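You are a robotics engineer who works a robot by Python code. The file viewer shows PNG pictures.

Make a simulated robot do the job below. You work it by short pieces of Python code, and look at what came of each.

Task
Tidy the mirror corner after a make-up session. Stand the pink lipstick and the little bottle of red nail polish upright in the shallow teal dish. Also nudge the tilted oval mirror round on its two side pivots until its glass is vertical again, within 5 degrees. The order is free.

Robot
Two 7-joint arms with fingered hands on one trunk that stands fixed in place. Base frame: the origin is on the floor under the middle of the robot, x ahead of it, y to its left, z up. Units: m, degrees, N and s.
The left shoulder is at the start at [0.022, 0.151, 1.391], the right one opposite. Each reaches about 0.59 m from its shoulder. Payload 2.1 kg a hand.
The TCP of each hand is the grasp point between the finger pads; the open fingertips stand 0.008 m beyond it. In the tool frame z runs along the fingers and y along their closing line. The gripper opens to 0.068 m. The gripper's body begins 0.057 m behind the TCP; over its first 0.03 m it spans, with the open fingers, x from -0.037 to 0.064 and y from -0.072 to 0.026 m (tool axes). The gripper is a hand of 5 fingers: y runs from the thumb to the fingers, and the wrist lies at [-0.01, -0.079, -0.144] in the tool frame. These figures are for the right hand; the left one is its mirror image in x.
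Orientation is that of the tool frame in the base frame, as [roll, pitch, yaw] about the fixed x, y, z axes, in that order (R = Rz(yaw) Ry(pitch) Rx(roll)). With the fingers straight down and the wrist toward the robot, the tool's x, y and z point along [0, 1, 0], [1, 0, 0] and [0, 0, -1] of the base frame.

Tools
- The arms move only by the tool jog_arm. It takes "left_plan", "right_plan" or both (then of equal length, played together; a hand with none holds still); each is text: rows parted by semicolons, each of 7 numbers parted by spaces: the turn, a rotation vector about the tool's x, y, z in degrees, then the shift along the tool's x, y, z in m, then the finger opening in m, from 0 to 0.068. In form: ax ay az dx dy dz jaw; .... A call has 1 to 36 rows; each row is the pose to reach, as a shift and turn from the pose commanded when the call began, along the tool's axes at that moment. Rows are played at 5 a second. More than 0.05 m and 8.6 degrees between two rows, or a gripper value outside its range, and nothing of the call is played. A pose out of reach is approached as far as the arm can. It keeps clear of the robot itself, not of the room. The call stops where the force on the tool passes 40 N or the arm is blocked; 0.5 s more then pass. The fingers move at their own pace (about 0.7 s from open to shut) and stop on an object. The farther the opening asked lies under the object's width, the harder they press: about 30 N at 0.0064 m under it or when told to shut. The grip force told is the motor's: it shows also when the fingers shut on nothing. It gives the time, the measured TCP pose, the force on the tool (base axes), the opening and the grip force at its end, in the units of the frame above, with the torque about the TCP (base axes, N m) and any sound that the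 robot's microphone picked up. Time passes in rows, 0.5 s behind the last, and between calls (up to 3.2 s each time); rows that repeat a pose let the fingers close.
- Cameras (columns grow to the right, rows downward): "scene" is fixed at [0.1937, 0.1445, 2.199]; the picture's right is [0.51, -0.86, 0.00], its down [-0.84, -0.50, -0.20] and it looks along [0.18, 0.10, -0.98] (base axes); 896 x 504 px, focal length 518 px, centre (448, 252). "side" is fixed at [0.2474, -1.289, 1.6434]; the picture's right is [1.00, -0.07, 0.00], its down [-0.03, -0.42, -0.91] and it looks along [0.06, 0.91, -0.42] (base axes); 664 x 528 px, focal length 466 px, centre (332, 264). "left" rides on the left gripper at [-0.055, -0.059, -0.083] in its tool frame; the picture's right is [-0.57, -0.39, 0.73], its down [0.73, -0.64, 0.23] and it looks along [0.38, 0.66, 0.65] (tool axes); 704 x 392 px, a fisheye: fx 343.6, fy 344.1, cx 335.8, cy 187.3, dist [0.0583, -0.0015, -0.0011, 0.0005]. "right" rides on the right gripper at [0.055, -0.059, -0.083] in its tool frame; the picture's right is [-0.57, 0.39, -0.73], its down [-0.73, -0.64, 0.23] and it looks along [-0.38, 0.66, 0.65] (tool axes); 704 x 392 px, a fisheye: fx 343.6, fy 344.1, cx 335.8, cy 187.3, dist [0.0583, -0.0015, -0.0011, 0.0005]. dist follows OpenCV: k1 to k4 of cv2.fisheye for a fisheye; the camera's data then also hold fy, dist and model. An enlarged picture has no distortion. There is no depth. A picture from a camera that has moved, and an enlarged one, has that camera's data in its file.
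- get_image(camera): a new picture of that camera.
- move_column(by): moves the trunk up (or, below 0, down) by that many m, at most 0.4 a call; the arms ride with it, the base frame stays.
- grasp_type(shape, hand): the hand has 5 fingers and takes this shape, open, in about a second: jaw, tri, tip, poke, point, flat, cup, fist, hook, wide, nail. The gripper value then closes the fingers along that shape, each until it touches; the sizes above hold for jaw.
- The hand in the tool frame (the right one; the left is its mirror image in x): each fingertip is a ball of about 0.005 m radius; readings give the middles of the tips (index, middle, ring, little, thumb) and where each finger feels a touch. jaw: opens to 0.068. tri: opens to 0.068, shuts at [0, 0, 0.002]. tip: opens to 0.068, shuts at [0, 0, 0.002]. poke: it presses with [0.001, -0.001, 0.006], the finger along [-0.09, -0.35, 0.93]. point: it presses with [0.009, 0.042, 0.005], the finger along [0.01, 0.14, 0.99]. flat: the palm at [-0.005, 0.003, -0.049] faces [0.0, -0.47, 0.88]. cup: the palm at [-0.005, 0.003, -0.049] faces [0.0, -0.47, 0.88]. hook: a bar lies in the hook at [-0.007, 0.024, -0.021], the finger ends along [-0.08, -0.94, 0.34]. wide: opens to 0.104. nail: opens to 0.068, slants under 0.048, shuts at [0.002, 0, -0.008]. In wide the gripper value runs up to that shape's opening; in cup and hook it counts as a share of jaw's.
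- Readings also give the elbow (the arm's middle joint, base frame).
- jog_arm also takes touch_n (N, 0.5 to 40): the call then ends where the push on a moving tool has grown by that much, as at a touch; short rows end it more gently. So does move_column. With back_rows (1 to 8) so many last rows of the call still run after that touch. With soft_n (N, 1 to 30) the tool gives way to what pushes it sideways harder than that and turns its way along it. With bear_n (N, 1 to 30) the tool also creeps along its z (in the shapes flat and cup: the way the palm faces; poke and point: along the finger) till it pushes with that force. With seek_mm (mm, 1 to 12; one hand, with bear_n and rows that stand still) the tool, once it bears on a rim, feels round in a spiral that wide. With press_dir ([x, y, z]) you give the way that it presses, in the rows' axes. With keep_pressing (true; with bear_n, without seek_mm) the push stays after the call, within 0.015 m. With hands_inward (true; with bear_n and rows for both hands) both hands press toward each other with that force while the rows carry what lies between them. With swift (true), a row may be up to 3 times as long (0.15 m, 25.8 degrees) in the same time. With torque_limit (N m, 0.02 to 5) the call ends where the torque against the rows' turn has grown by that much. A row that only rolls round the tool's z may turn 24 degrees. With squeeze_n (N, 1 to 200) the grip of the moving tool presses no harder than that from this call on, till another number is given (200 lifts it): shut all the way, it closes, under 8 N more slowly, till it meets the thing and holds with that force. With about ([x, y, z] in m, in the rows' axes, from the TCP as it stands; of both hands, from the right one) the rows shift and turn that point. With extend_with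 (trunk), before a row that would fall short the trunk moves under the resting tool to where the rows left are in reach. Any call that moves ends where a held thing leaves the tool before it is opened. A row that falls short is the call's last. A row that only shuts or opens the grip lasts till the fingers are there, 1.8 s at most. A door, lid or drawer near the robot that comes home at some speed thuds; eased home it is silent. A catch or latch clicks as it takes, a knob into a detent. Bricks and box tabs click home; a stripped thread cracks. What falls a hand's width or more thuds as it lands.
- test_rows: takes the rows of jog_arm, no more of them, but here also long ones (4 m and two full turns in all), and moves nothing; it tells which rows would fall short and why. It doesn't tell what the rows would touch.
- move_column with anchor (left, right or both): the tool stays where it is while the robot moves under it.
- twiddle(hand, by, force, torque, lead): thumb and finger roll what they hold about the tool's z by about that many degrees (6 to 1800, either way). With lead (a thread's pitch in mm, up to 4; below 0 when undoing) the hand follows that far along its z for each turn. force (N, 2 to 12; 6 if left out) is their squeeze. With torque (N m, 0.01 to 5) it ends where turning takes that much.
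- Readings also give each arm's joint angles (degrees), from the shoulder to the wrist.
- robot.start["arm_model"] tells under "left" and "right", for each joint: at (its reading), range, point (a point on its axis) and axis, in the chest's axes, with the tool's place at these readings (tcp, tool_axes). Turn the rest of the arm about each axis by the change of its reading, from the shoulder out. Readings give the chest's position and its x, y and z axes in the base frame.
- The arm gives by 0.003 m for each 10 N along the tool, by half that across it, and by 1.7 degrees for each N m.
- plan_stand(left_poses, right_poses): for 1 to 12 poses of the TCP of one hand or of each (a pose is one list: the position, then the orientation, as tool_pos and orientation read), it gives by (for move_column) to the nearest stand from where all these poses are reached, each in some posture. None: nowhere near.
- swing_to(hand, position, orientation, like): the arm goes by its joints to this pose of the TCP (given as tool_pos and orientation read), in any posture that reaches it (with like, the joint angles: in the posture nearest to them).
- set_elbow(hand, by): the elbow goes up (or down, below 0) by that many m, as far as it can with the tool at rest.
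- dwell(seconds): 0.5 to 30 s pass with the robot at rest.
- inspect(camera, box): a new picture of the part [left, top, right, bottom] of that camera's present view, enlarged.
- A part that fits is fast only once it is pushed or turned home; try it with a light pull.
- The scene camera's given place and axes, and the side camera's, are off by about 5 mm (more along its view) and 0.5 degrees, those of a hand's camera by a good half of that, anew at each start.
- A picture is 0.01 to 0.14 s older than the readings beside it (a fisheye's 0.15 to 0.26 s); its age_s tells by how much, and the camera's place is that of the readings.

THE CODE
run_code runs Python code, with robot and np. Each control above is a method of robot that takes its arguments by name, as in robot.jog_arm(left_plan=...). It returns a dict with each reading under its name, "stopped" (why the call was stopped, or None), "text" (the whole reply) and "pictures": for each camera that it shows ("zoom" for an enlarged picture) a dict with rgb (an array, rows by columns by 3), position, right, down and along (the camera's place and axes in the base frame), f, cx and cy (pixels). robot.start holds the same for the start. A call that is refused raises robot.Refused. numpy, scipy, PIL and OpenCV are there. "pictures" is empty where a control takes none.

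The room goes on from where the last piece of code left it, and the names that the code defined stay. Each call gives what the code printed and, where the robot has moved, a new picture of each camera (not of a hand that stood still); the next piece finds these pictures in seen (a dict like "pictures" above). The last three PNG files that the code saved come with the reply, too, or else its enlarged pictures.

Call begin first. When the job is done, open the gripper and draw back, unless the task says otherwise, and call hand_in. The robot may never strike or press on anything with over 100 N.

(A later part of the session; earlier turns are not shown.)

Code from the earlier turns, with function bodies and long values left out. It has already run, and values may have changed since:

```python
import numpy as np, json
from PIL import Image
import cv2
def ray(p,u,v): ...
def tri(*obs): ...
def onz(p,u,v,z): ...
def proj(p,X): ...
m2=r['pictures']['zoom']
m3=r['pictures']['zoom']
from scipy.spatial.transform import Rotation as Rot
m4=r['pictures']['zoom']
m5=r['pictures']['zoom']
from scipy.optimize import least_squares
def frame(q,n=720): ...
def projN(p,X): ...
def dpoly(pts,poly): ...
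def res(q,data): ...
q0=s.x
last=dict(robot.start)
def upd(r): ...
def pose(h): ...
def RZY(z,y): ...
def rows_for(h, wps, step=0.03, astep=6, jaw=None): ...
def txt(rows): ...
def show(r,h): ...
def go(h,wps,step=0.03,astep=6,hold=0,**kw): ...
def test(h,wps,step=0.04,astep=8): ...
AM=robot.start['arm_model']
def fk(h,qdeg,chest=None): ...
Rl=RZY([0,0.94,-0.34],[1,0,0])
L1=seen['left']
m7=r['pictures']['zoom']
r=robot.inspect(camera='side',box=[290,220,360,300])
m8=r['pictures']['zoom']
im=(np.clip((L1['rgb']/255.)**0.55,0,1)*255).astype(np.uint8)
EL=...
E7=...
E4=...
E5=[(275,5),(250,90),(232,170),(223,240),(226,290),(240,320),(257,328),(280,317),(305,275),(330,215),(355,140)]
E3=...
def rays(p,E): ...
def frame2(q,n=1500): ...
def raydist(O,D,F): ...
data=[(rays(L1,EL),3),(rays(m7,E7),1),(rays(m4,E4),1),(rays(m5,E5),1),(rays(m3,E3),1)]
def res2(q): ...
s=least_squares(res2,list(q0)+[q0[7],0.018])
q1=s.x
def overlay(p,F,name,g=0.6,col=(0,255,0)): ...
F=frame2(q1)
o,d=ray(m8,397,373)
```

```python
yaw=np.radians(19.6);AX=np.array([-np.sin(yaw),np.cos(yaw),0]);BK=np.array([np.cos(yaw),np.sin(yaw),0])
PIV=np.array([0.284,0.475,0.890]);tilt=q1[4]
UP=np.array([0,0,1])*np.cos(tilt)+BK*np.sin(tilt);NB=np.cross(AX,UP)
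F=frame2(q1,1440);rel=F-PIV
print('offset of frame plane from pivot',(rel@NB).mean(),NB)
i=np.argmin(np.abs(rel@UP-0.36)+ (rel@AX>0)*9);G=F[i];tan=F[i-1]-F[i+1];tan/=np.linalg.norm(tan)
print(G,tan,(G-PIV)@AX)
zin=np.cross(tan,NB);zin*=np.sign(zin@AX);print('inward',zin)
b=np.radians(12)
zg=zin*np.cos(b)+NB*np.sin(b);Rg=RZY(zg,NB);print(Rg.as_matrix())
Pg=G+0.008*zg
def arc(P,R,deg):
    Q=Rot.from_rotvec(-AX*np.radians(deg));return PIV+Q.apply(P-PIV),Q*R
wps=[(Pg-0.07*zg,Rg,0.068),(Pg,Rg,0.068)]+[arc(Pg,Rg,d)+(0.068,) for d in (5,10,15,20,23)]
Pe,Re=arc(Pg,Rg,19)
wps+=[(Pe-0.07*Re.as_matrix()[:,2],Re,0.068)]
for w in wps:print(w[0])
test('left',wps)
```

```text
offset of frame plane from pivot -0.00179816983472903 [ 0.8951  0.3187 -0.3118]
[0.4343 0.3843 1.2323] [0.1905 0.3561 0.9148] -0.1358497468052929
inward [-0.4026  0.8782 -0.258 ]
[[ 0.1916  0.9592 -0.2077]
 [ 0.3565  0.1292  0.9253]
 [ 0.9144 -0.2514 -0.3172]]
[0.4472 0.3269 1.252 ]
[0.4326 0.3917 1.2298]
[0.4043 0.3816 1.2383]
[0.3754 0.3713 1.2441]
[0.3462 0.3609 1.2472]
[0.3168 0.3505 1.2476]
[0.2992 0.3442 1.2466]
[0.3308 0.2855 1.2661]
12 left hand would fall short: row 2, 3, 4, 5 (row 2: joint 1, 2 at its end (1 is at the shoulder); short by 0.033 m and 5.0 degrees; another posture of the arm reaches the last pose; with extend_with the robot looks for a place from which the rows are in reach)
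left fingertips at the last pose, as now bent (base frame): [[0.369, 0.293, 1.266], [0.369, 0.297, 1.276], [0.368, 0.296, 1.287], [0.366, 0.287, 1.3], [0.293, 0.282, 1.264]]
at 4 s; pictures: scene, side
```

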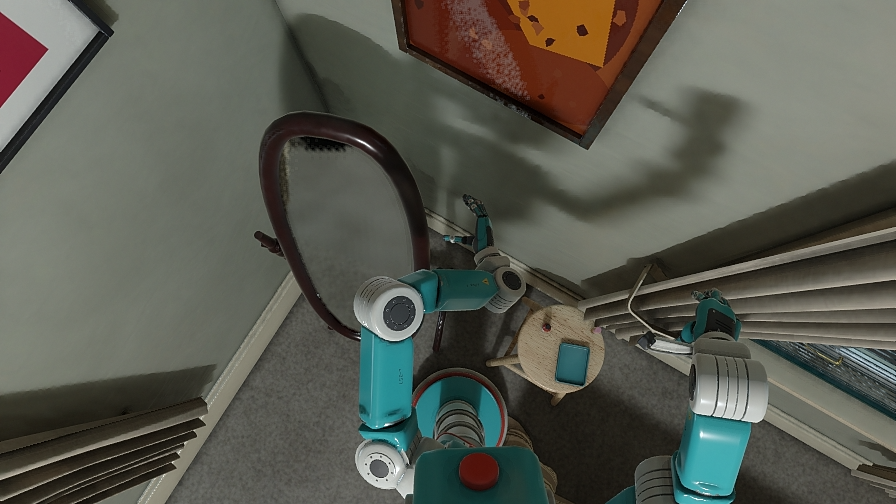

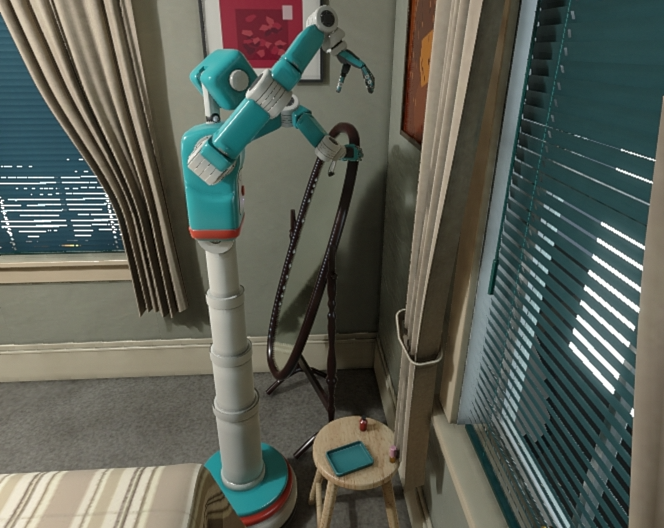

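```python
def ik(h,P,R,q0,chest=None,wq=1e-4):
    rg=np.array(AM[h]['range']);q0=np.clip(np.array(q0,float),rg[:,0]+1e-3,rg[:,1]-1e-3)
    def f(q):
        pts,T=fk(h,q,chest)
        return np.concatenate([(pts[-1]-P)*10,Rot.from_matrix(R.as_matrix().T@T).as_rotvec(),wq*(q-q0)])
    s=least_squares(f,q0,bounds=(rg[:,0],rg[:,1]),max_nfev=60)
    return s.x,np.linalg.norm(s.fun[:6])
def allik(h,P,R,n=30,chest=None,seed=0):
    rg=np.array(AM[h]['range']);rs=np.random.RandomState(seed);out=[]
    for i in range(n):
        q,e=ik(h,P,R,rs.uniform(rg[:,0],rg[:,1]),chest,wq=1e-5)
        if e<0.01: out.append((min((q-rg[:,0]).min(),(rg[:,1]-q).min()),q))
    out.sort(key=lambda a:-a[0]);return out
for nm,(P,R) in dict(grasp=(Pg,Rg),end=(Pe,Re)).items():
    print(nm)
    for m,q in allik('left',P,R,40)[:14]:
        pts,_=fk('left',q);print(round(m),np.round(q),'elbow',np.round(pts[3],3),'wrist',np.round(pts[5],3))
```

```text
grasp
44 [ 47.  21.  -6.  61. -36. -70. -31.] elbow [0.19  0.226 1.268] wrist [0.388 0.252 1.304]
41 [ 49.  28. -20.  61. -25. -74. -24.] elbow [0.187 0.245 1.278] wrist [0.388 0.252 1.304]
40 [ 47.  17.   1.  61. -42. -67. -34.] elbow [0.193 0.214 1.265] wrist [0.388 0.252 1.304]
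38 [ 53.  34. -35.  61. -15. -77. -16.] elbow [0.186 0.261 1.292] wrist [0.388 0.252 1.304]
38 [ 71.  44. -77.  61.  11. -77.   2.] elbow [0.19  0.284 1.337] wrist [0.388 0.252 1.304]
37 [ 57.  38. -47.  61.  -7. -78. -11.] elbow [0.186 0.271 1.304] wrist [0.388 0.252 1.304]
37 [ 59.  39. -50.  61.  -5. -78.  -9.] elbow [0.186 0.273 1.308] wrist [0.388 0.252 1.304]
37 [ 66.  42. -66.  61.   5. -78.  -2.] elbow [0.188 0.281 1.325] wrist [0.388 0.252 1.304]
36 [ 47.  13.   7.  61. -47. -65. -37.] elbow [0.195 0.204 1.264] wrist [0.388 0.252 1.304]
36 [ 48.  13.   8.  61. -48. -64. -38.] elbow [0.196 0.202 1.264] wrist [0.388 0.252 1.304]
31 [ 49.   8.  17.  61. -55. -60. -42.] elbow [0.2   0.188 1.264] wrist [0.388 0.252 1.304]
30 [ 47.  13.   8.  61. 133.  64. 142.] elbow [0.195 0.203 1.264] wrist [0.388 0.252 1.304]
28 [ 50.   5.  23.  61. 121.  57. 136.] elbow [0.203 0.178 1.266] wrist [0.388 0.252 1.304]
18 [ 48.  22.  -9.  61. 146.  71. 150.] elbow [0.189 0.229 1.269] wrist [0.388 0.252 1.304]
end
27 [ 11.  29.  -5. 117. -41. -86. -19.] elbow [0.081 0.255 1.206] wrist [0.26  0.206 1.289]
27 [ 10.  28.  -5. 117. -42. -85. -20.] elbow [0.081 0.253 1.204] wrist [0.26  0.206 1.289]
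27 [ 10.  16.   4. 117. -48. -75. -30.] elbow [0.084 0.211 1.188] wrist [0.26  0.206 1.289]
27 [ 10.  16.   4. 117. -48. -76. -30.] elbow [0.084 0.211 1.188] wrist [0.26  0.206 1.289]
25 [ 12.   2.  13. 117. 128.  64. 140.] elbow [0.092 0.165 1.182] wrist [0.26  0.206 1.289]
24 [ 12.  38. -12. 117. -37. -91. -12.] elbow [0.083 0.28  1.223] wrist [0.26  0.206 1.289]
23 [ 13.   0.  15. 117. -53. -63. -41.] elbow [0.094 0.158 1.182] wrist [0.26  0.206 1.289]
20 [ 10.  18.   2. 117. 134.  78. 152.] elbow [0.083 0.22  1.19 ] wrist [0.26  0.206 1.289]
14 [  21.   53.  -30.  117.  -25. -101.    4.] elbow [0.092 0.319 1.266] wrist [0.26  0.206 1.289]
13 [ 17. -10.  23. 117. 125.  53. 131.] elbow [0.105 0.121 1.189] wrist [0.26  0.206 1.289]
9 [  39.   64.  -55.  117.  -14. -106.   18.] elbow [0.106 0.337 1.309] wrist [0.26  0.206 1.289]
9 [  43.   65.  -60.  117.  -12. -106.   20.] elbow [0.109 0.339 1.316] wrist [0.26  0.206 1.289]
4 [ 21. -19.  30. 117. -55. -45. -57.] elbow [0.117 0.093 1.2  ] wrist [0.26  0.206 1.289]
3 [  29.   60.  -43.  117.  161.  104. -168.] elbow [0.1   0.331 1.29 ] wrist [0.26  0.206 1.289]
at 4 s; pictures: none, as the robot has not moved
```

```python
Ppre=np.array([0.41,0.24,1.34])
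qt,e=ik('left',Ppre,Rl,[47,21,-6,61,-36,-70,-31]);print(qt,e)
qa=np.array(last['left_joint angles'])
for t in np.linspace(0,1,11):
    pts,_=fk('left',qa+(qt-qa)*t);print(round(t,1),np.round(pts[3],2),np.round(pts[5],2),np.round(pts[7],2))
print([ (k) for k in dir(robot) if not k.startswith('_')])
```

```text
[ 46.6613   5.9824 -16.5052  99.5267 -46.0915 -95.5087 -39.0602] 2.4203822494414724e-05
0.0 [0.2  0.25 1.47] [0.32 0.12 1.37] [0.4  0.26 1.31]
0.1 [0.16 0.3  1.48] [0.32 0.2  1.4 ] [0.38 0.35 1.37]
0.2 [0.12 0.34 1.47] [0.3  0.27 1.42] [0.34 0.43 1.4 ]
0.3 [0.08 0.36 1.44] [0.27 0.32 1.42] [0.29 0.48 1.4 ]
0.4 [0.05 0.37 1.39] [0.25 0.35 1.4 ] [0.25 0.51 1.37]
0.5 [0.04 0.36 1.34] [0.24 0.36 1.37] [0.23 0.52 1.32]
0.6 [0.05 0.35 1.29] [0.25 0.35 1.34] [0.24 0.5  1.28]
0.7 [0.08 0.31 1.26] [0.28 0.31 1.32] [0.28 0.46 1.25]
0.8 [0.12 0.27 1.24] [0.31 0.25 1.32] [0.33 0.4  1.25]
0.9 [0.16 0.22 1.24] [0.33 0.18 1.35] [0.38 0.32 1.28]
1.0 [0.2  0.17 1.26] [0.33 0.11 1.4 ] [0.41 0.24 1.34]
['Refused', 'start']
at 4 s; pictures: none, as the robot has not moved
```

```python
r=upd(robot.move_column(by=0.24));show(r,'left')
p,R=pose('left')
if p[2]>1.53:
    r=upd(robot.swing_to(hand='left',position=[0.41,0.24,1.58],orientation=list(Rl.as_euler('xyz',degrees=True)),like=[47,15,-20,99,-43,-98,-33]));show(r,'left')
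```

```text
t 7.5 stopped None
  tool_pos [0.4089, 0.2563, 1.5506];  orientation [-179.8, -70.0, 90.0];  ft_force [0.2, -0.3, -0.3];  wrist_torque [0.04, -0.01, 0.01];  width 0.0676;  grip_force 0.0;  joint angles [-62.8, 146.1, 47.0, 101.9, 40.5, -95.4, 44.9];  elbow [0.1984, 0.2559, 1.7015];
   trunk travel left (down, up): [-0.87, 0.034] | chest position: [0.0073, 0.0004, 1.6287]
t 11.9 stopped None
  tool_pos [0.4103, 0.241, 1.5807];  orientation [179.9, -70.1, 90.3];  ft_force [-0.5, -0.3, 0.2];  wrist_torque [-0.03, 0.0, 0.03];  width 0.0676;  grip_force 0.0;  joint angles [62.4, 30.4, -49.0, 100.5, -15.0, -112.5, -12.0];  elbow [0.2025, 0.2456, 1.5508];
   trunk travel left (down, up): [-0.87, 0.034] | chest position: [0.0064, 0.0013, 1.6296]
at 12 s; pictures: scene, right, left, side
```

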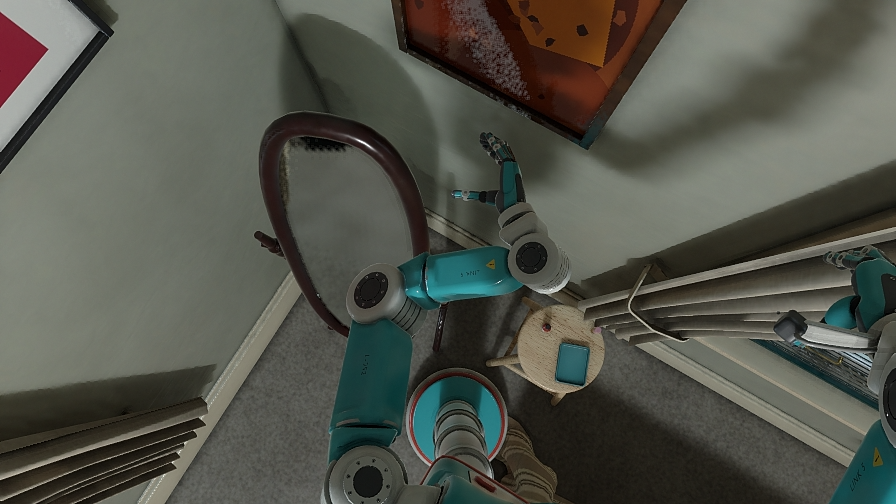

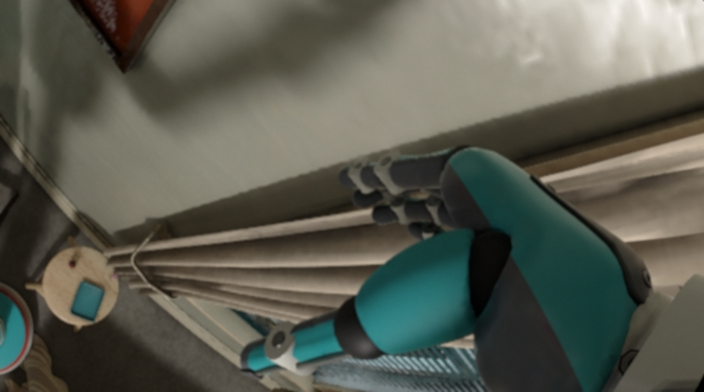

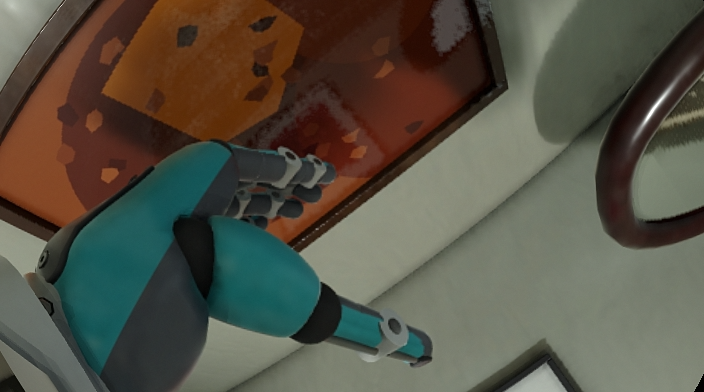

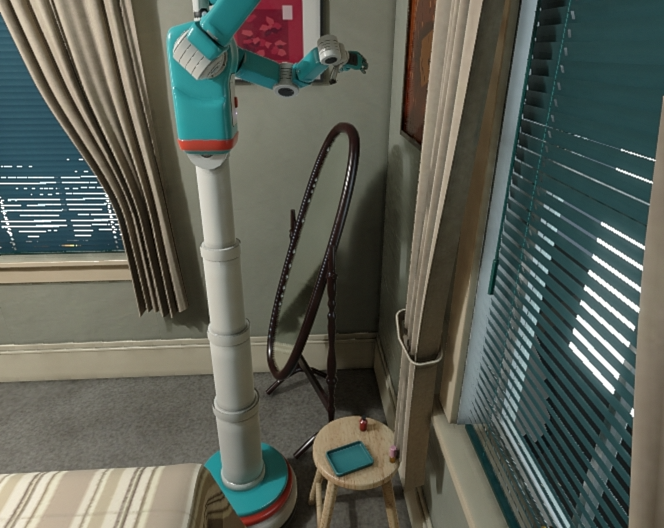

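```python
r=upd(robot.move_column(by=-0.24));show(r,'left')
r=test('left',wps)
if 'every row' in r['text']:
    r=go('left',[wps[0]],step=0.02,astep=4,touch_n=6)
```

```text
t 15.4 stopped None
  tool_pos [0.4098, 0.2403, 1.3406];  orientation [179.9, -70.1, 90.3];  ft_force [0.5, -0.1, -0.4];  wrist_torque [0.0, -0.03, -0.01];  width 0.0676;  grip_force 0.0;  joint angles [53.1, 21.3, -33.5, 101.4, -29.9, -107.5, -25.1];  elbow [0.2023, 0.2182, 1.2803];
   trunk travel left (down, up): [-0.63, 0.274] | chest position: [0.0072, 0.0004, 1.3924]
13 every row is in reach
left fingertips at the last pose, as now bent (base frame): [[0.369, 0.292, 1.264], [0.369, 0.295, 1.274], [0.368, 0.295, 1.286], [0.366, 0.285, 1.299], [0.292, 0.281, 1.263]]
t 21.1 stopped None
  tool_pos [0.4472, 0.3269, 1.2497];  orientation [-141.3, -66.2, 61.4];  ft_force [0.8, -0.7, -0.3];  wrist_torque [0.0, -0.04, -0.01];  width 0.0676;  grip_force 0.1;  joint angles [54.1, 22.8, -30.3, 64.5, -25.0, -86.5, -20.2];  elbow [0.2025, 0.2239, 1.2896];
   left joints allow a turn about the tool's z of: [40.0, -60.0] | trunk travel left (down, up): [-0.63, 0.274] | chest position: [0.0076, 0.0009, 1.3924]
at 21 s; pictures: scene, right, left, side
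```

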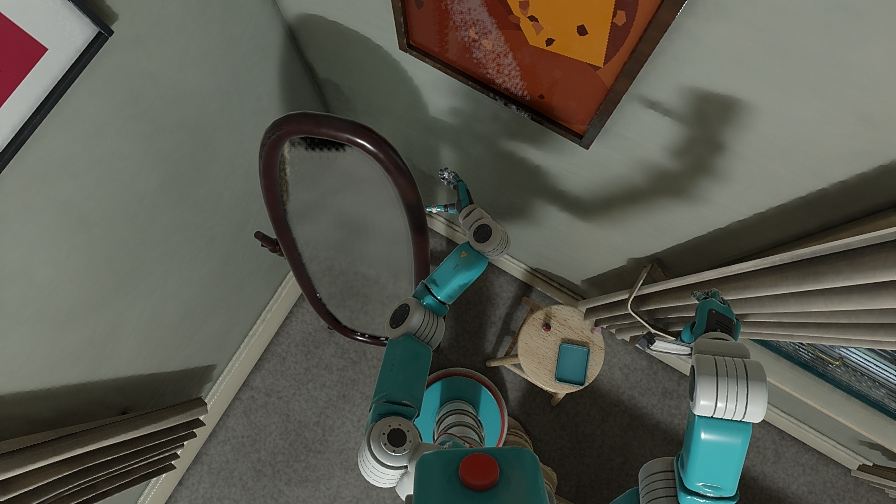

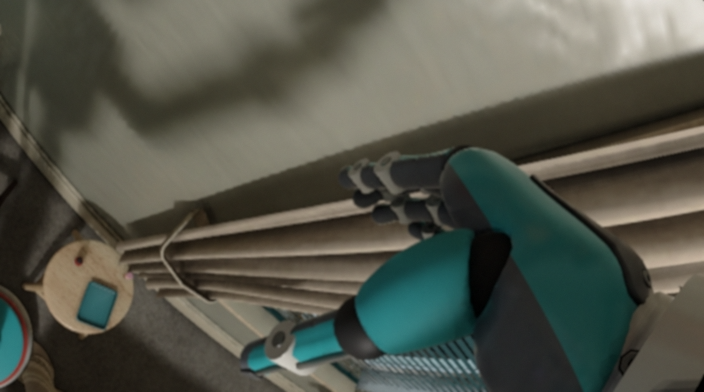

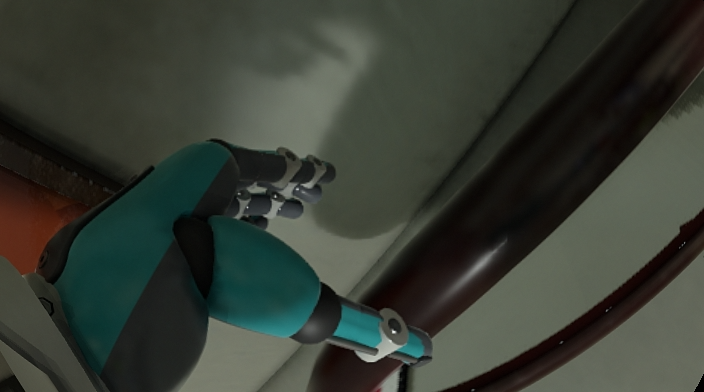

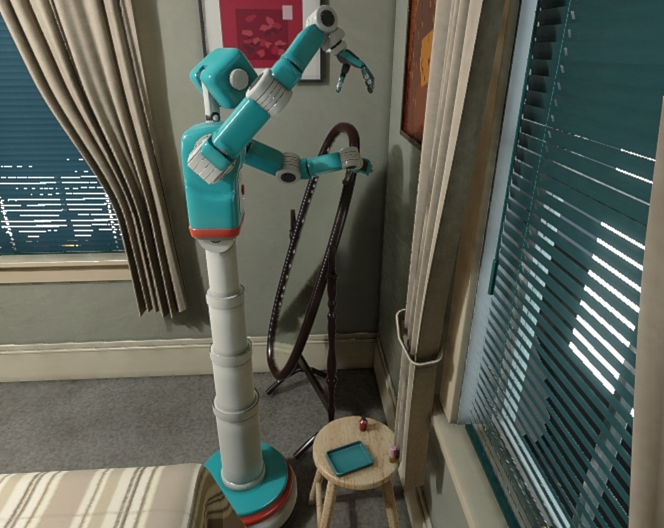

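```python
L2=seen['left'];overlay(L2,F,'a.png',0.5)
Image.open('a.png').resize((1408,784),Image.LANCZOS).save('a.png')
E=[(640,3),(560,92),(480,168),(420,237),(380,280),(703,70),(640,148),(580,208),(520,262),(460,315)]
O,D=rays(L2,E);print(raydist(O,D,F))
r=robot.inspect(camera='scene',box=[380,150,520,260])
```

```text
[0.0204 0.019  0.0211 0.0188 0.0186 0.021  0.0222 0.0214 0.0206 0.0207]
at 21 s; pictures: a.png
```

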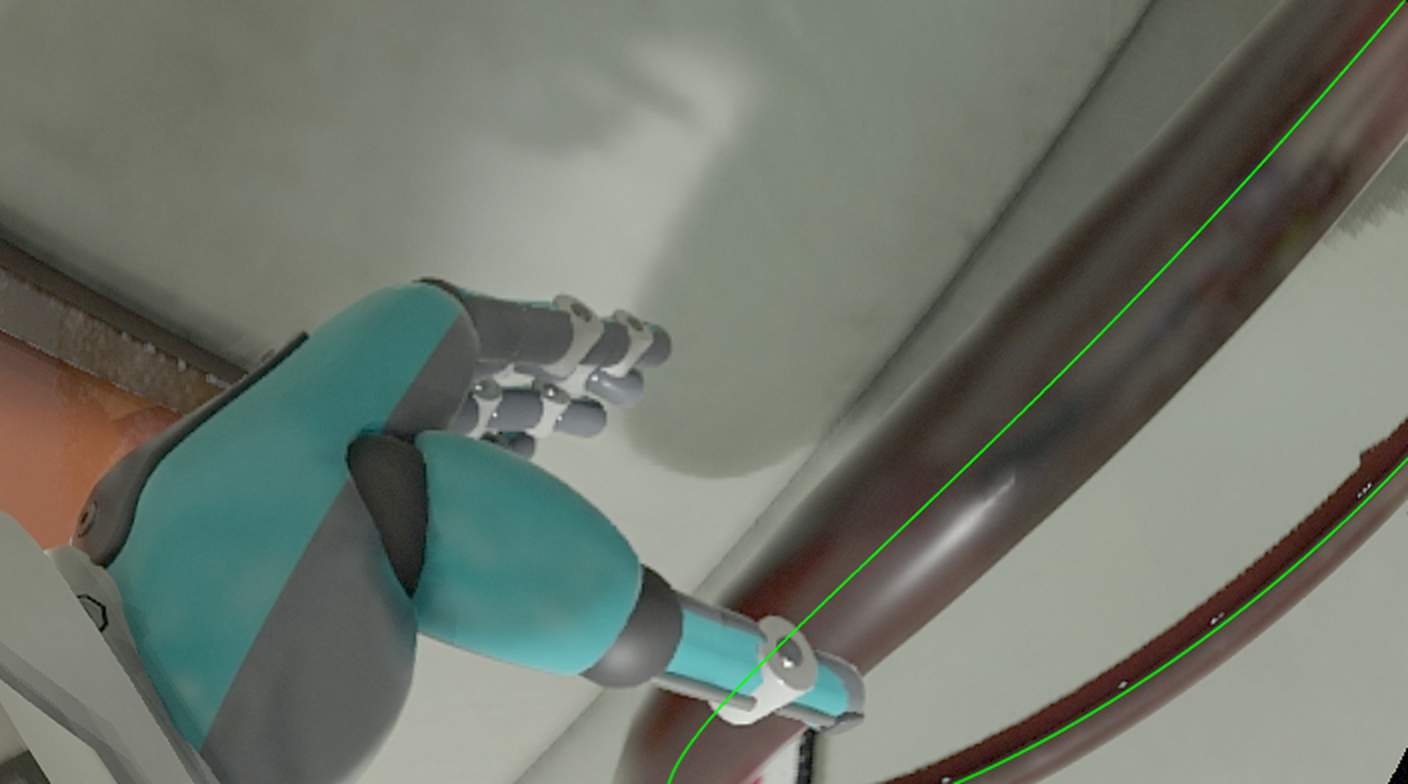

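```python
r=go('left',[(Pg,Rg,0.068)],step=0.006,touch_n=3)
r=robot.inspect(camera='scene',box=[370,140,510,250])
```

```text
t 24.9 stopped None
  tool_pos [0.4334, 0.3907, 1.2312];  orientation [-141.5, -66.2, 61.6];  ft_force [-0.2, 0.8, 0.1];  wrist_torque [-0.01, -0.02, -0.01];  width 0.0676;  grip_force 0.1;  joint angles [49.4, 31.3, -26.3, 63.3, -20.8, -76.6, -20.6];  elbow [0.182, 0.2547, 1.2844];
   left joints allow a turn about the tool's z of: [40.0, -60.0] | trunk travel left (down, up): [-0.63, 0.274] | chest position: [0.0084, 0.001, 1.3928]
at 25 s; pictures: scene, left, side, 034_zoom.png
```

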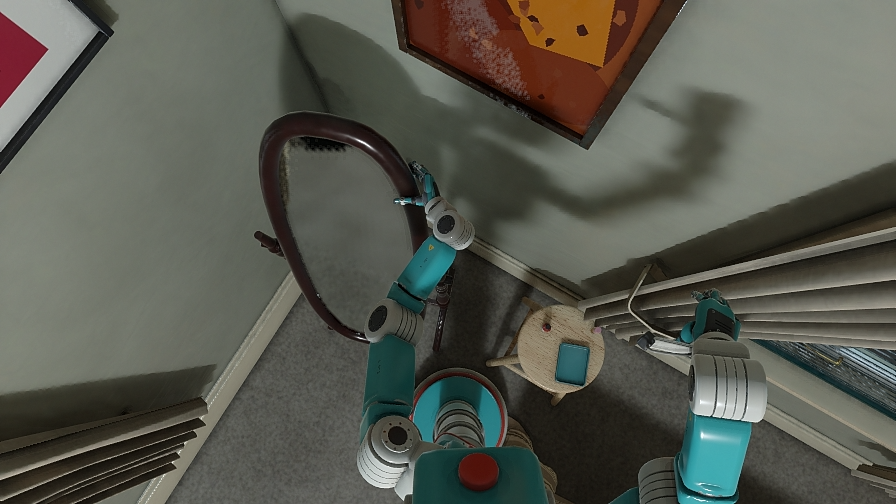

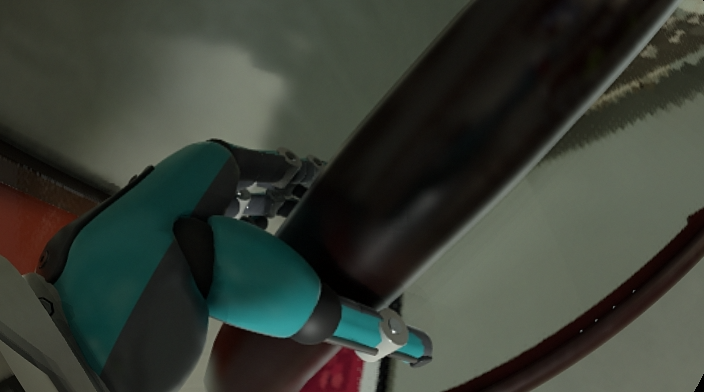

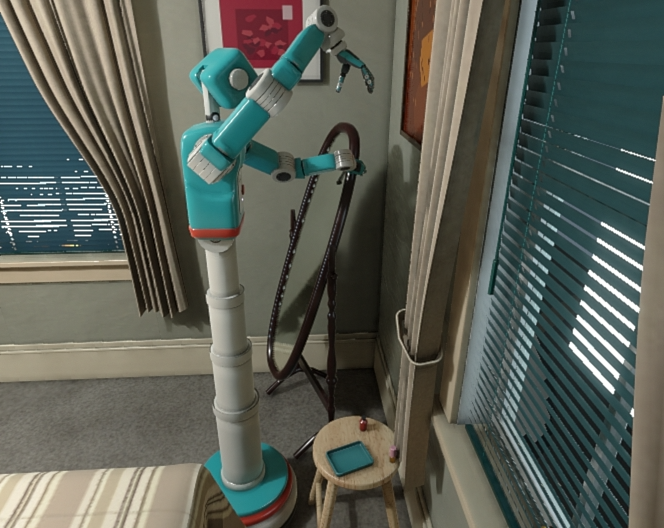

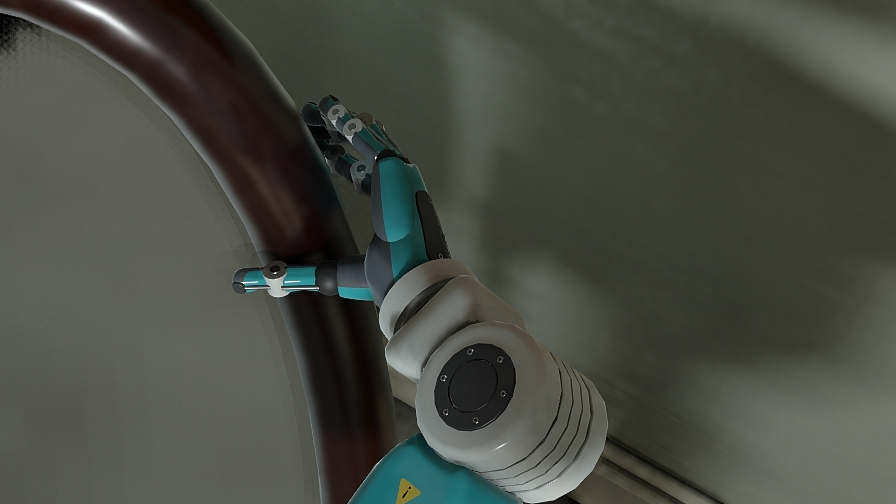

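```python
r=go('left',[arc(Pg,Rg,d)+(0.068,) for d in np.arange(0.5,7.01,0.5)],hold=2,touch_n=12)
print(r['text'])
```

```text
t 28.5 stopped None
  tool_pos [0.3933, 0.3775, 1.2404];  orientation [-155.8, -70.5, 74.8];  ft_force [2.8, -0.1, -0.5];  wrist_torque [-0.02, 0.0, 0.0];  width 0.0639;  grip_force 0.1;  joint angles [34.9, 38.3, -22.4, 89.6, -22.1, -86.4, -16.4];  elbow [0.1407, 0.2788, 1.2608];
   left_touch: [[-0.005, 0.0273, -0.0132], -, -, -, -] | left joints allow a turn about the tool's z of: [80.0, -90.0] | trunk travel left (down, up): [-0.63, 0.274] | chest position: [0.0094, 0.0012, 1.3923]
t: 28.5
left_tool_pos: [0.3933, 0.3775, 1.2404]
left_orientation: [-155.8, -70.5, 74.8]
left_ft_force: [2.8, -0.1, -0.5]
left_mean force: [2.89, -0.52, 0.12]
left_wrist_torque: [-0.02, 0.0, 0.0]
left_width: 0.0639
left_grip_force: 0.1
left_shape: jaw
left_fingertips: [[-0.0035, 0.0317, 0.0047], [0.0072, 0.0391, 0.0027], [0.0179, 0.0389, 0.0], [0.0284, 0.038, -0.0135], [0.0001, -0.0393, 0.0]]
left_touch: [[-0.005, 0.0273, -0.0132], -, -, -, -]
left_joint angles: [34.9, 38.3, -22.4, 89.6, -22.1, -86.4, -16.4]
left_elbow: [0.1407, 0.2788, 1.2608]
right_tool_pos: [0.3827, -0.0917, 1.5502]
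right_orientation: [-179.8, 0.1, 90.1]
right_ft_force: [0.8, -0.3, -0.4]
right_mean force: [-0.05, -0.05, -0.34]
right_wrist_torque: [0.01, 0.0, 0.0]
right_width: 0.0677
right_grip_force: 0.1
right_shape: jaw
right_fingertips: [[0.0041, 0.038, 0.0014], [-0.0071, 0.0396, 0.0031], [-0.0178, 0.0393, -0.0002], [-0.0272, 0.0373, -0.0113], [-0.0006, -0.0388, 0.0008]]
right_joint angles: [135.7, 13.1, -81.4, 42.0, -92.6, 102.8, -150.8]
right_elbow: [0.1752, -0.176, 1.5483]
left joints allow a turn about the tool's z of: [80.0, -90.0]
trunk travel left (down, up): [-0.63, 0.274]
chest position: [0.0094, 0.0012, 1.3923]
chest axes: [[0.9999, -0.0001, -0.0154], [0.0001, 1.0, -0.0004], [0.0154, 0.0004, 0.9999]]
at 29 s; pictures: scene, left, side
```

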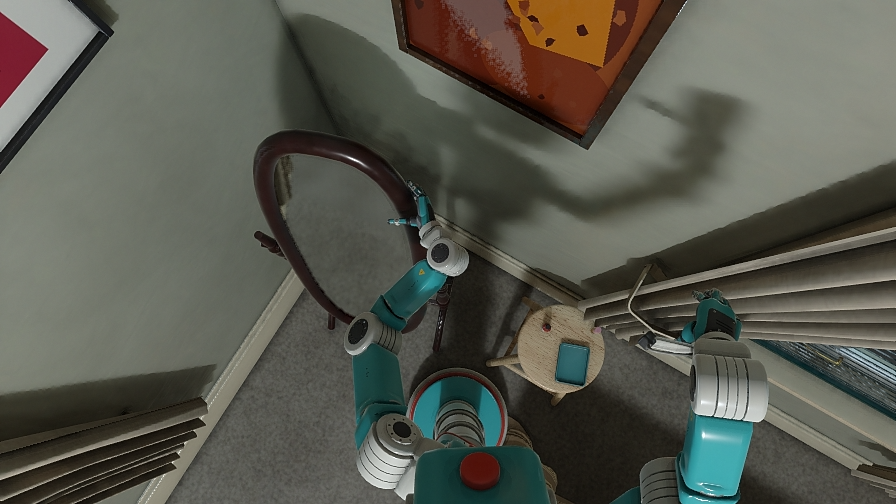

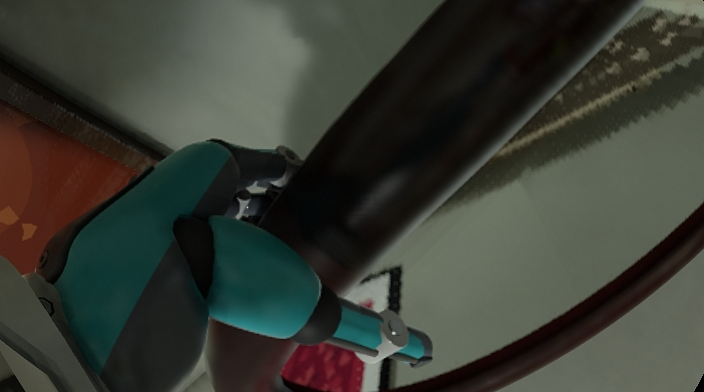

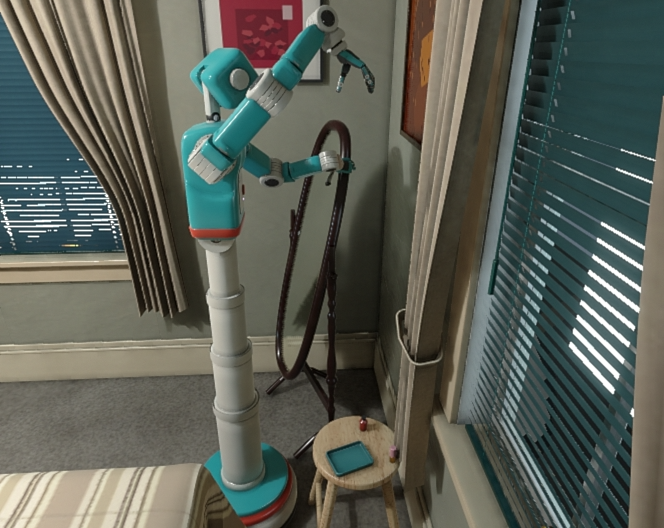

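```python
r=go('left',[arc(Pg,Rg,d)+(0.068,) for d in np.arange(7.5,18.01,0.5)],hold=2,touch_n=12)
r=robot.inspect(camera='side',box=[230,110,400,470]); n2=r['pictures']['zoom']
r=robot.inspect(camera='scene',box=[230,130,470,360]); n1=r['pictures']['zoom']
def Fat(deg): 
    return PIV+Rot.from_rotvec(-AX*np.radians(deg)).apply(F-PIV)
overlay(n2,Fat(17),'a.png');overlay(n1,Fat(17),'b.png')
```

```text
t 33.6 stopped None
  tool_pos [0.3278, 0.3544, 1.2499];  orientation [169.0, -74.4, 108.4];  ft_force [3.7, 0.1, -0.2];  wrist_torque [-0.06, 0.03, 0.03];  width 0.0638;  grip_force 0.0;  joint angles [15.0, 44.7, -18.4, 117.0, -31.2, -95.9, -6.7];  elbow [0.0857, 0.298, 1.2438];
   left_touch: [[-0.0043, 0.0289, -0.0114], -, -, -, -] | left joints allow a turn about the tool's z of: [160.0, -160.0] | trunk travel left (down, up): [-0.63, 0.274] | chest position: [0.0096, 0.0011, 1.3923]
at 34 s; pictures: scene, left, side, a.png, b.png
```

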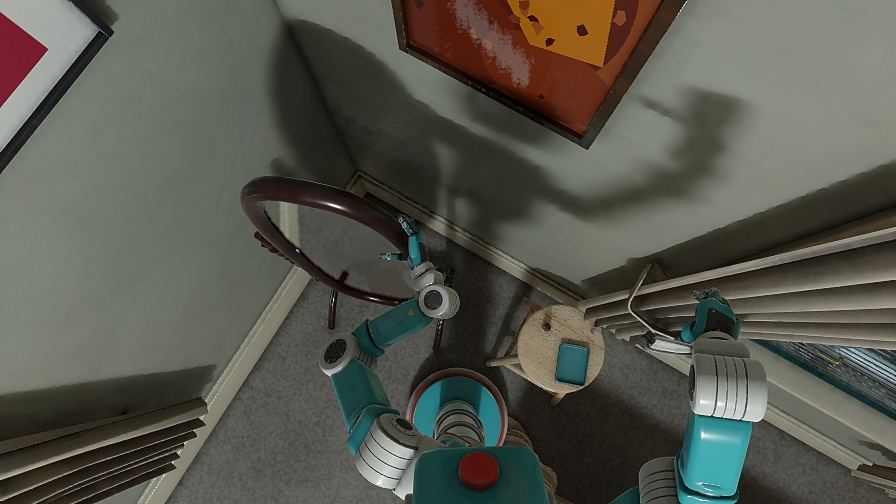

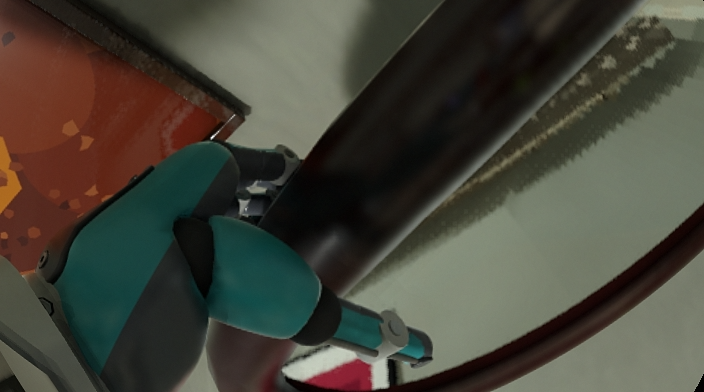

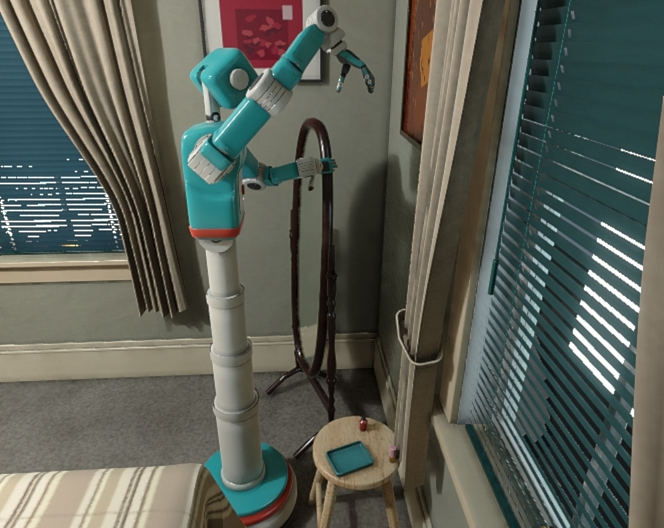

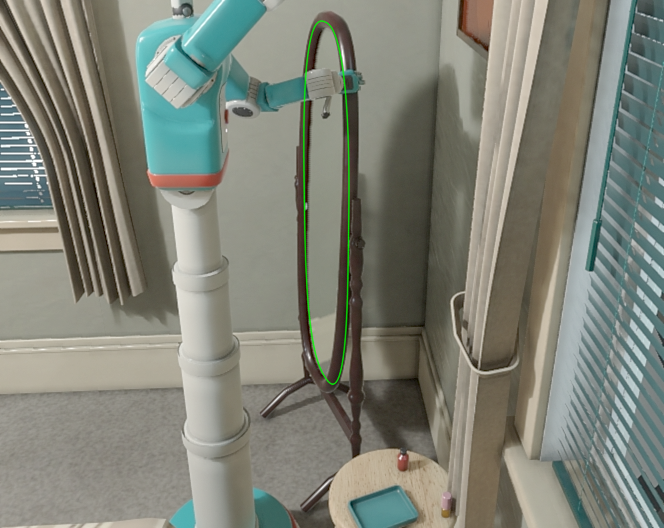

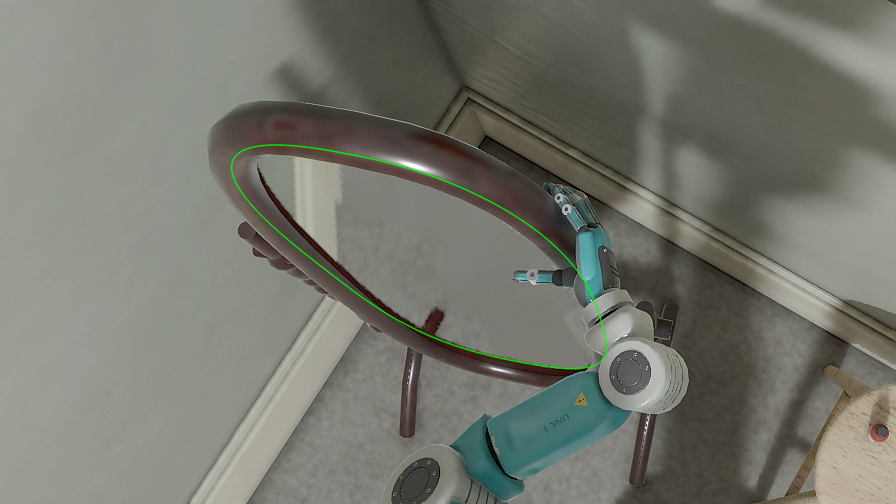

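```python
En1=[(209,140),(222,117),(250,102),(300,102),(360,112),(420,128),(480,152),(520,174),(212,175),(235,205),(400,345),(450,368),(500,383),(540,387)]
En2=[(329,11),(312,25),(305,55),(345,25),(353,55),(357,120),(358,170),(301,130),(298,250),(300,320),(310,372),(330,393)]
d2=[rays(n1,En1),rays(n2,En2)]
for deg in np.arange(13,18.1,0.5):
    Ff=Fat(deg)[::3];print(deg,[round(float(np.sqrt(np.mean((raydist(O,D,Ff)-0.021)**2)))*1000,1) for O,D in d2])
def res3(x):
    q=q1.copy();q[:5]=x;Ff=frame2(q,400);return np.concatenate([raydist(O,D,Ff)-q[9] for O,D in d2])
s=least_squares(res3,[0.284,0.475,0.855,0.34,0.04]);print(s.x,np.degrees(s.x[3:]),np.round(s.fun*1000,1))
```

```text
13.0 [15.8, 13.5]
13.5 [13.6, 11.7]
14.0 [10.2, 9.0]
14.5 [6.9, 6.6]
15.0 [3.7, 4.7]
15.5 [2.1, 4.1]
16.0 [4.6, 5.3]
16.5 [8.0, 7.5]
17.0 [11.5, 10.1]
17.5 [15.2, 12.8]
18.0 [18.8, 15.6]
[0.2803 0.4741 0.8519 0.3224 0.0489] [18.4721  2.8018] [ 1.9  1.3  0.5 -2.3 -2.5 -2.2 -0.9  0.7  3.3  0.1  2.6  3.2  3.7 -3.
  3.  -1.  -1.2  0.9  0.5 -1.   2.2 -5.6 -1.7 -0.5 -2.3  4.1]
at 34 s; pictures: none, as the robot has not moved
```

```python
r=go('left',[arc(Pg,Rg,d)+(0.068,) for d in np.arange(18.3,20.71,0.3)],hold=2,touch_n=12)
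r=go('left',[arc(Pg,Rg,d)+(0.068,) for d in (20.0,19.3,18.7)],hold=1)
print([l for l in r['text'].split('\n') if 'touch' in l])
```

```text
t 36.0 stopped None
  tool_pos [0.3118, 0.3479, 1.2463];  orientation [157.8, -73.8, 119.7];  ft_force [3.3, -0.2, 2.7];  wrist_torque [-0.02, -0.04, 0.05];  width 0.0635;  grip_force 0.2;  joint angles [10.1, 45.2, -18.0, 121.4, -34.9, -97.4, -3.1];  elbow [0.0738, 0.2983, 1.2377];
   left_touch: [[-0.0033, 0.0281, -0.0121], -, -, -, -] | left joints allow a turn about the tool's z of: [170.0, -170.0] | trunk travel left (down, up): [-0.63, 0.274] | chest position: [0.0083, 0.0017, 1.3924]
t 37.7 stopped None
  tool_pos [0.326, 0.355, 1.247];  orientation [166.3, -74.4, 111.3];  ft_force [0.8, -1.2, -0.1];  wrist_torque [-0.01, 0.02, 0.0];  width 0.0653;  grip_force 0.1;  joint angles [14.6, 44.2, -18.5, 116.6, -32.3, -95.5, -5.9];  elbow [0.0852, 0.2968, 1.2406];
   left joints allow a turn about the tool's z of: [160.0, -160.0] | trunk travel left (down, up): [-0.63, 0.274] | chest position: [0.0075, 0.0015, 1.3929]
[]
at 38 s; pictures: scene, side
```

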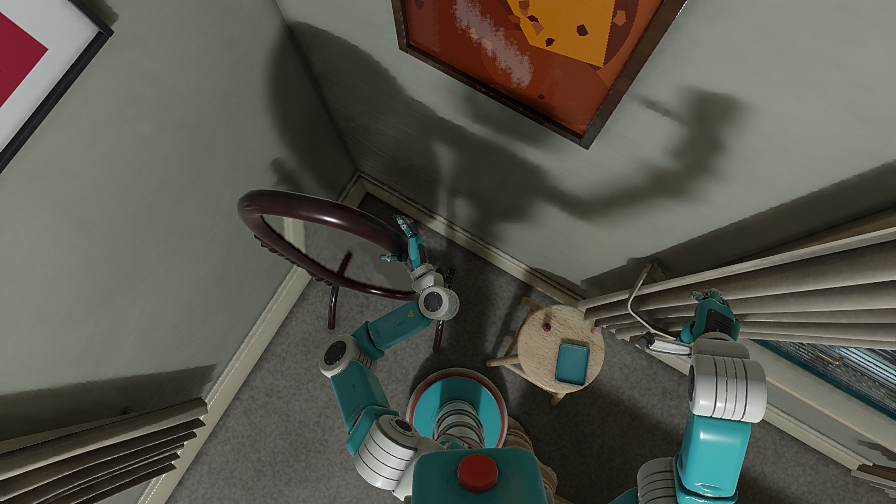

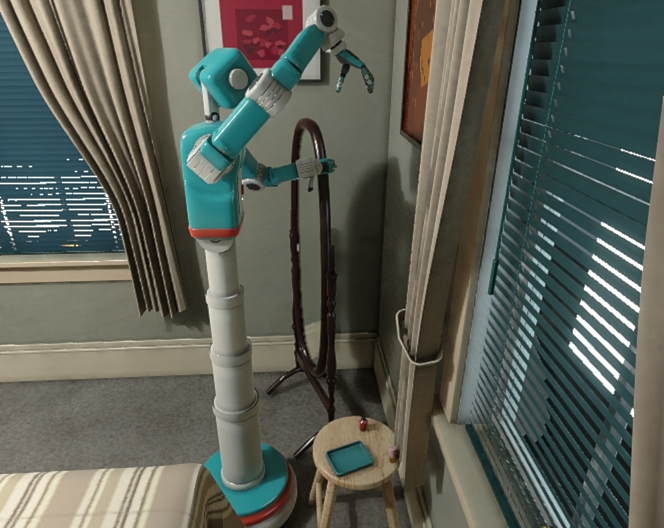

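```python
p,R=pose('left');z=R.as_matrix()[:,2]
r=go('left',[(p-0.075*z,R,0.068)],step=0.008,touch_n=3)
r=robot.inspect(camera='side',box=[230,110,400,470]); n2=r['pictures']['zoom']
r=robot.inspect(camera='scene',box=[230,130,470,360]); n1=r['pictures']['zoom']
overlay(n2,Fat(18.17),'a.png');overlay(n1,Fat(18.17),'b.png')
```

```text
t 41.2 stopped None
  tool_pos [0.3349, 0.2826, 1.2677];  orientation [166.3, -74.4, 111.3];  ft_force [0.4, 0.3, -0.4];  wrist_torque [-0.01, 0.03, -0.01];  width 0.0653;  grip_force 0.0;  joint angles [24.2, 28.0, -26.1, 118.7, -46.1, -104.9, -18.9];  elbow [0.124, 0.2432, 1.2189];
   left joints allow a turn about the tool's z of: [180.0, -160.0] | trunk travel left (down, up): [-0.63, 0.274] | chest position: [0.0078, 0.001, 1.3912]
at 41 s; pictures: scene, left, side, a.png, b.png
```

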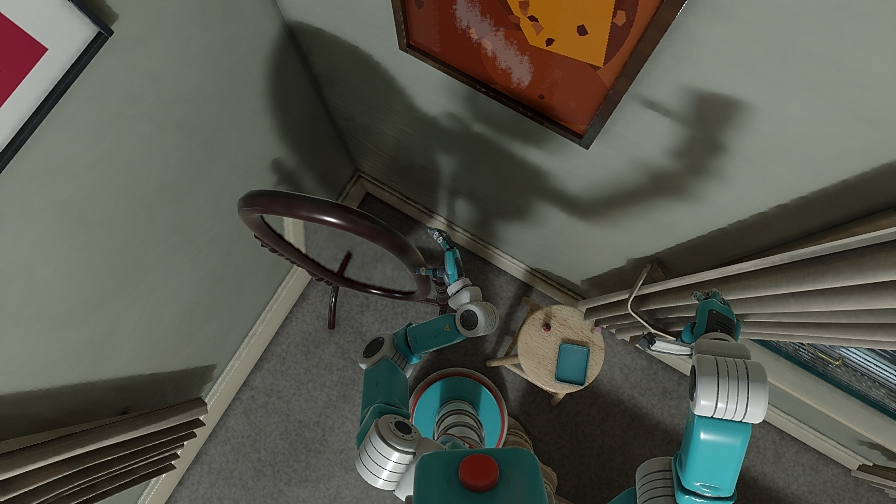

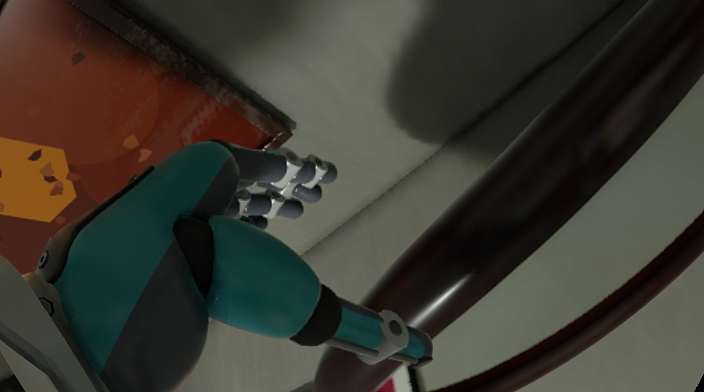

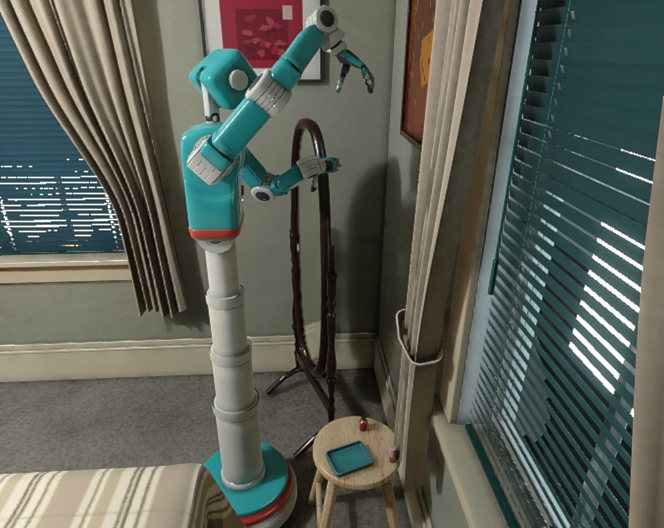

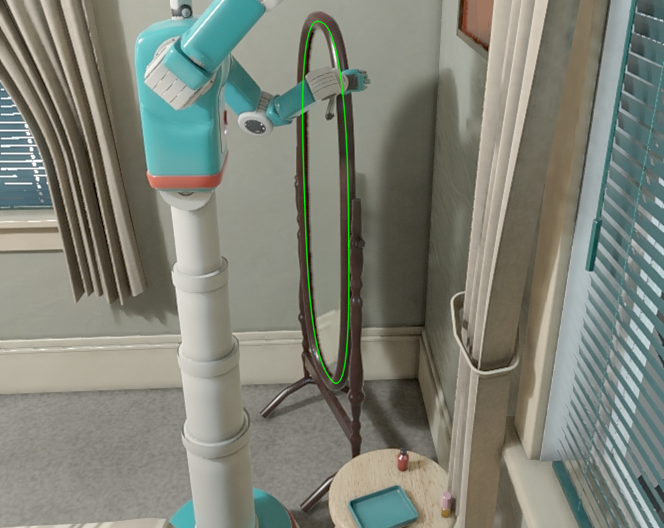

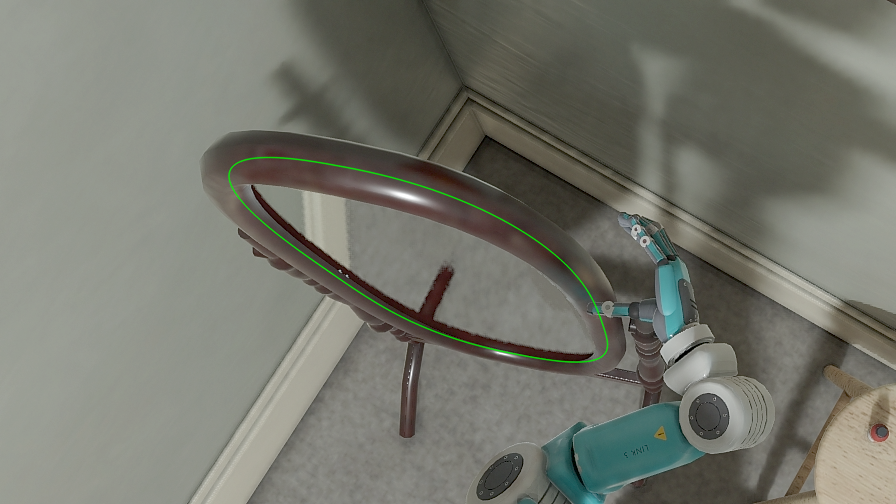

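```python
Rd=Rot.from_euler('xyz',[180,0,90],degrees=True)
park=[([0.33,0.20,1.22],RZY([0,0.7,-0.7],[1,0,0]),0.068),([0.31,0.16,1.15],Rd,0.068),([0.21,0.22,1.08],Rd,0.068),([0.10,0.32,1.03],Rd,0.068)]
test('left',park)
r=robot.inspect(camera='side',box=[120,400,330,528]); b1=r['pictures']['zoom']
r=robot.inspect(camera='scene',box=[470,380,660,504]); b2=r['pictures']['zoom']
```

```text
18 every row is in reach
left fingertips at the last pose, as now bent (base frame): [[0.138, 0.315, 1.027], [0.139, 0.327, 1.026], [0.139, 0.338, 1.029], [0.138, 0.348, 1.042], [0.061, 0.32, 1.028]]
at 41 s; pictures: scene, side, 050_zoom.png, 051_zoom.png
```

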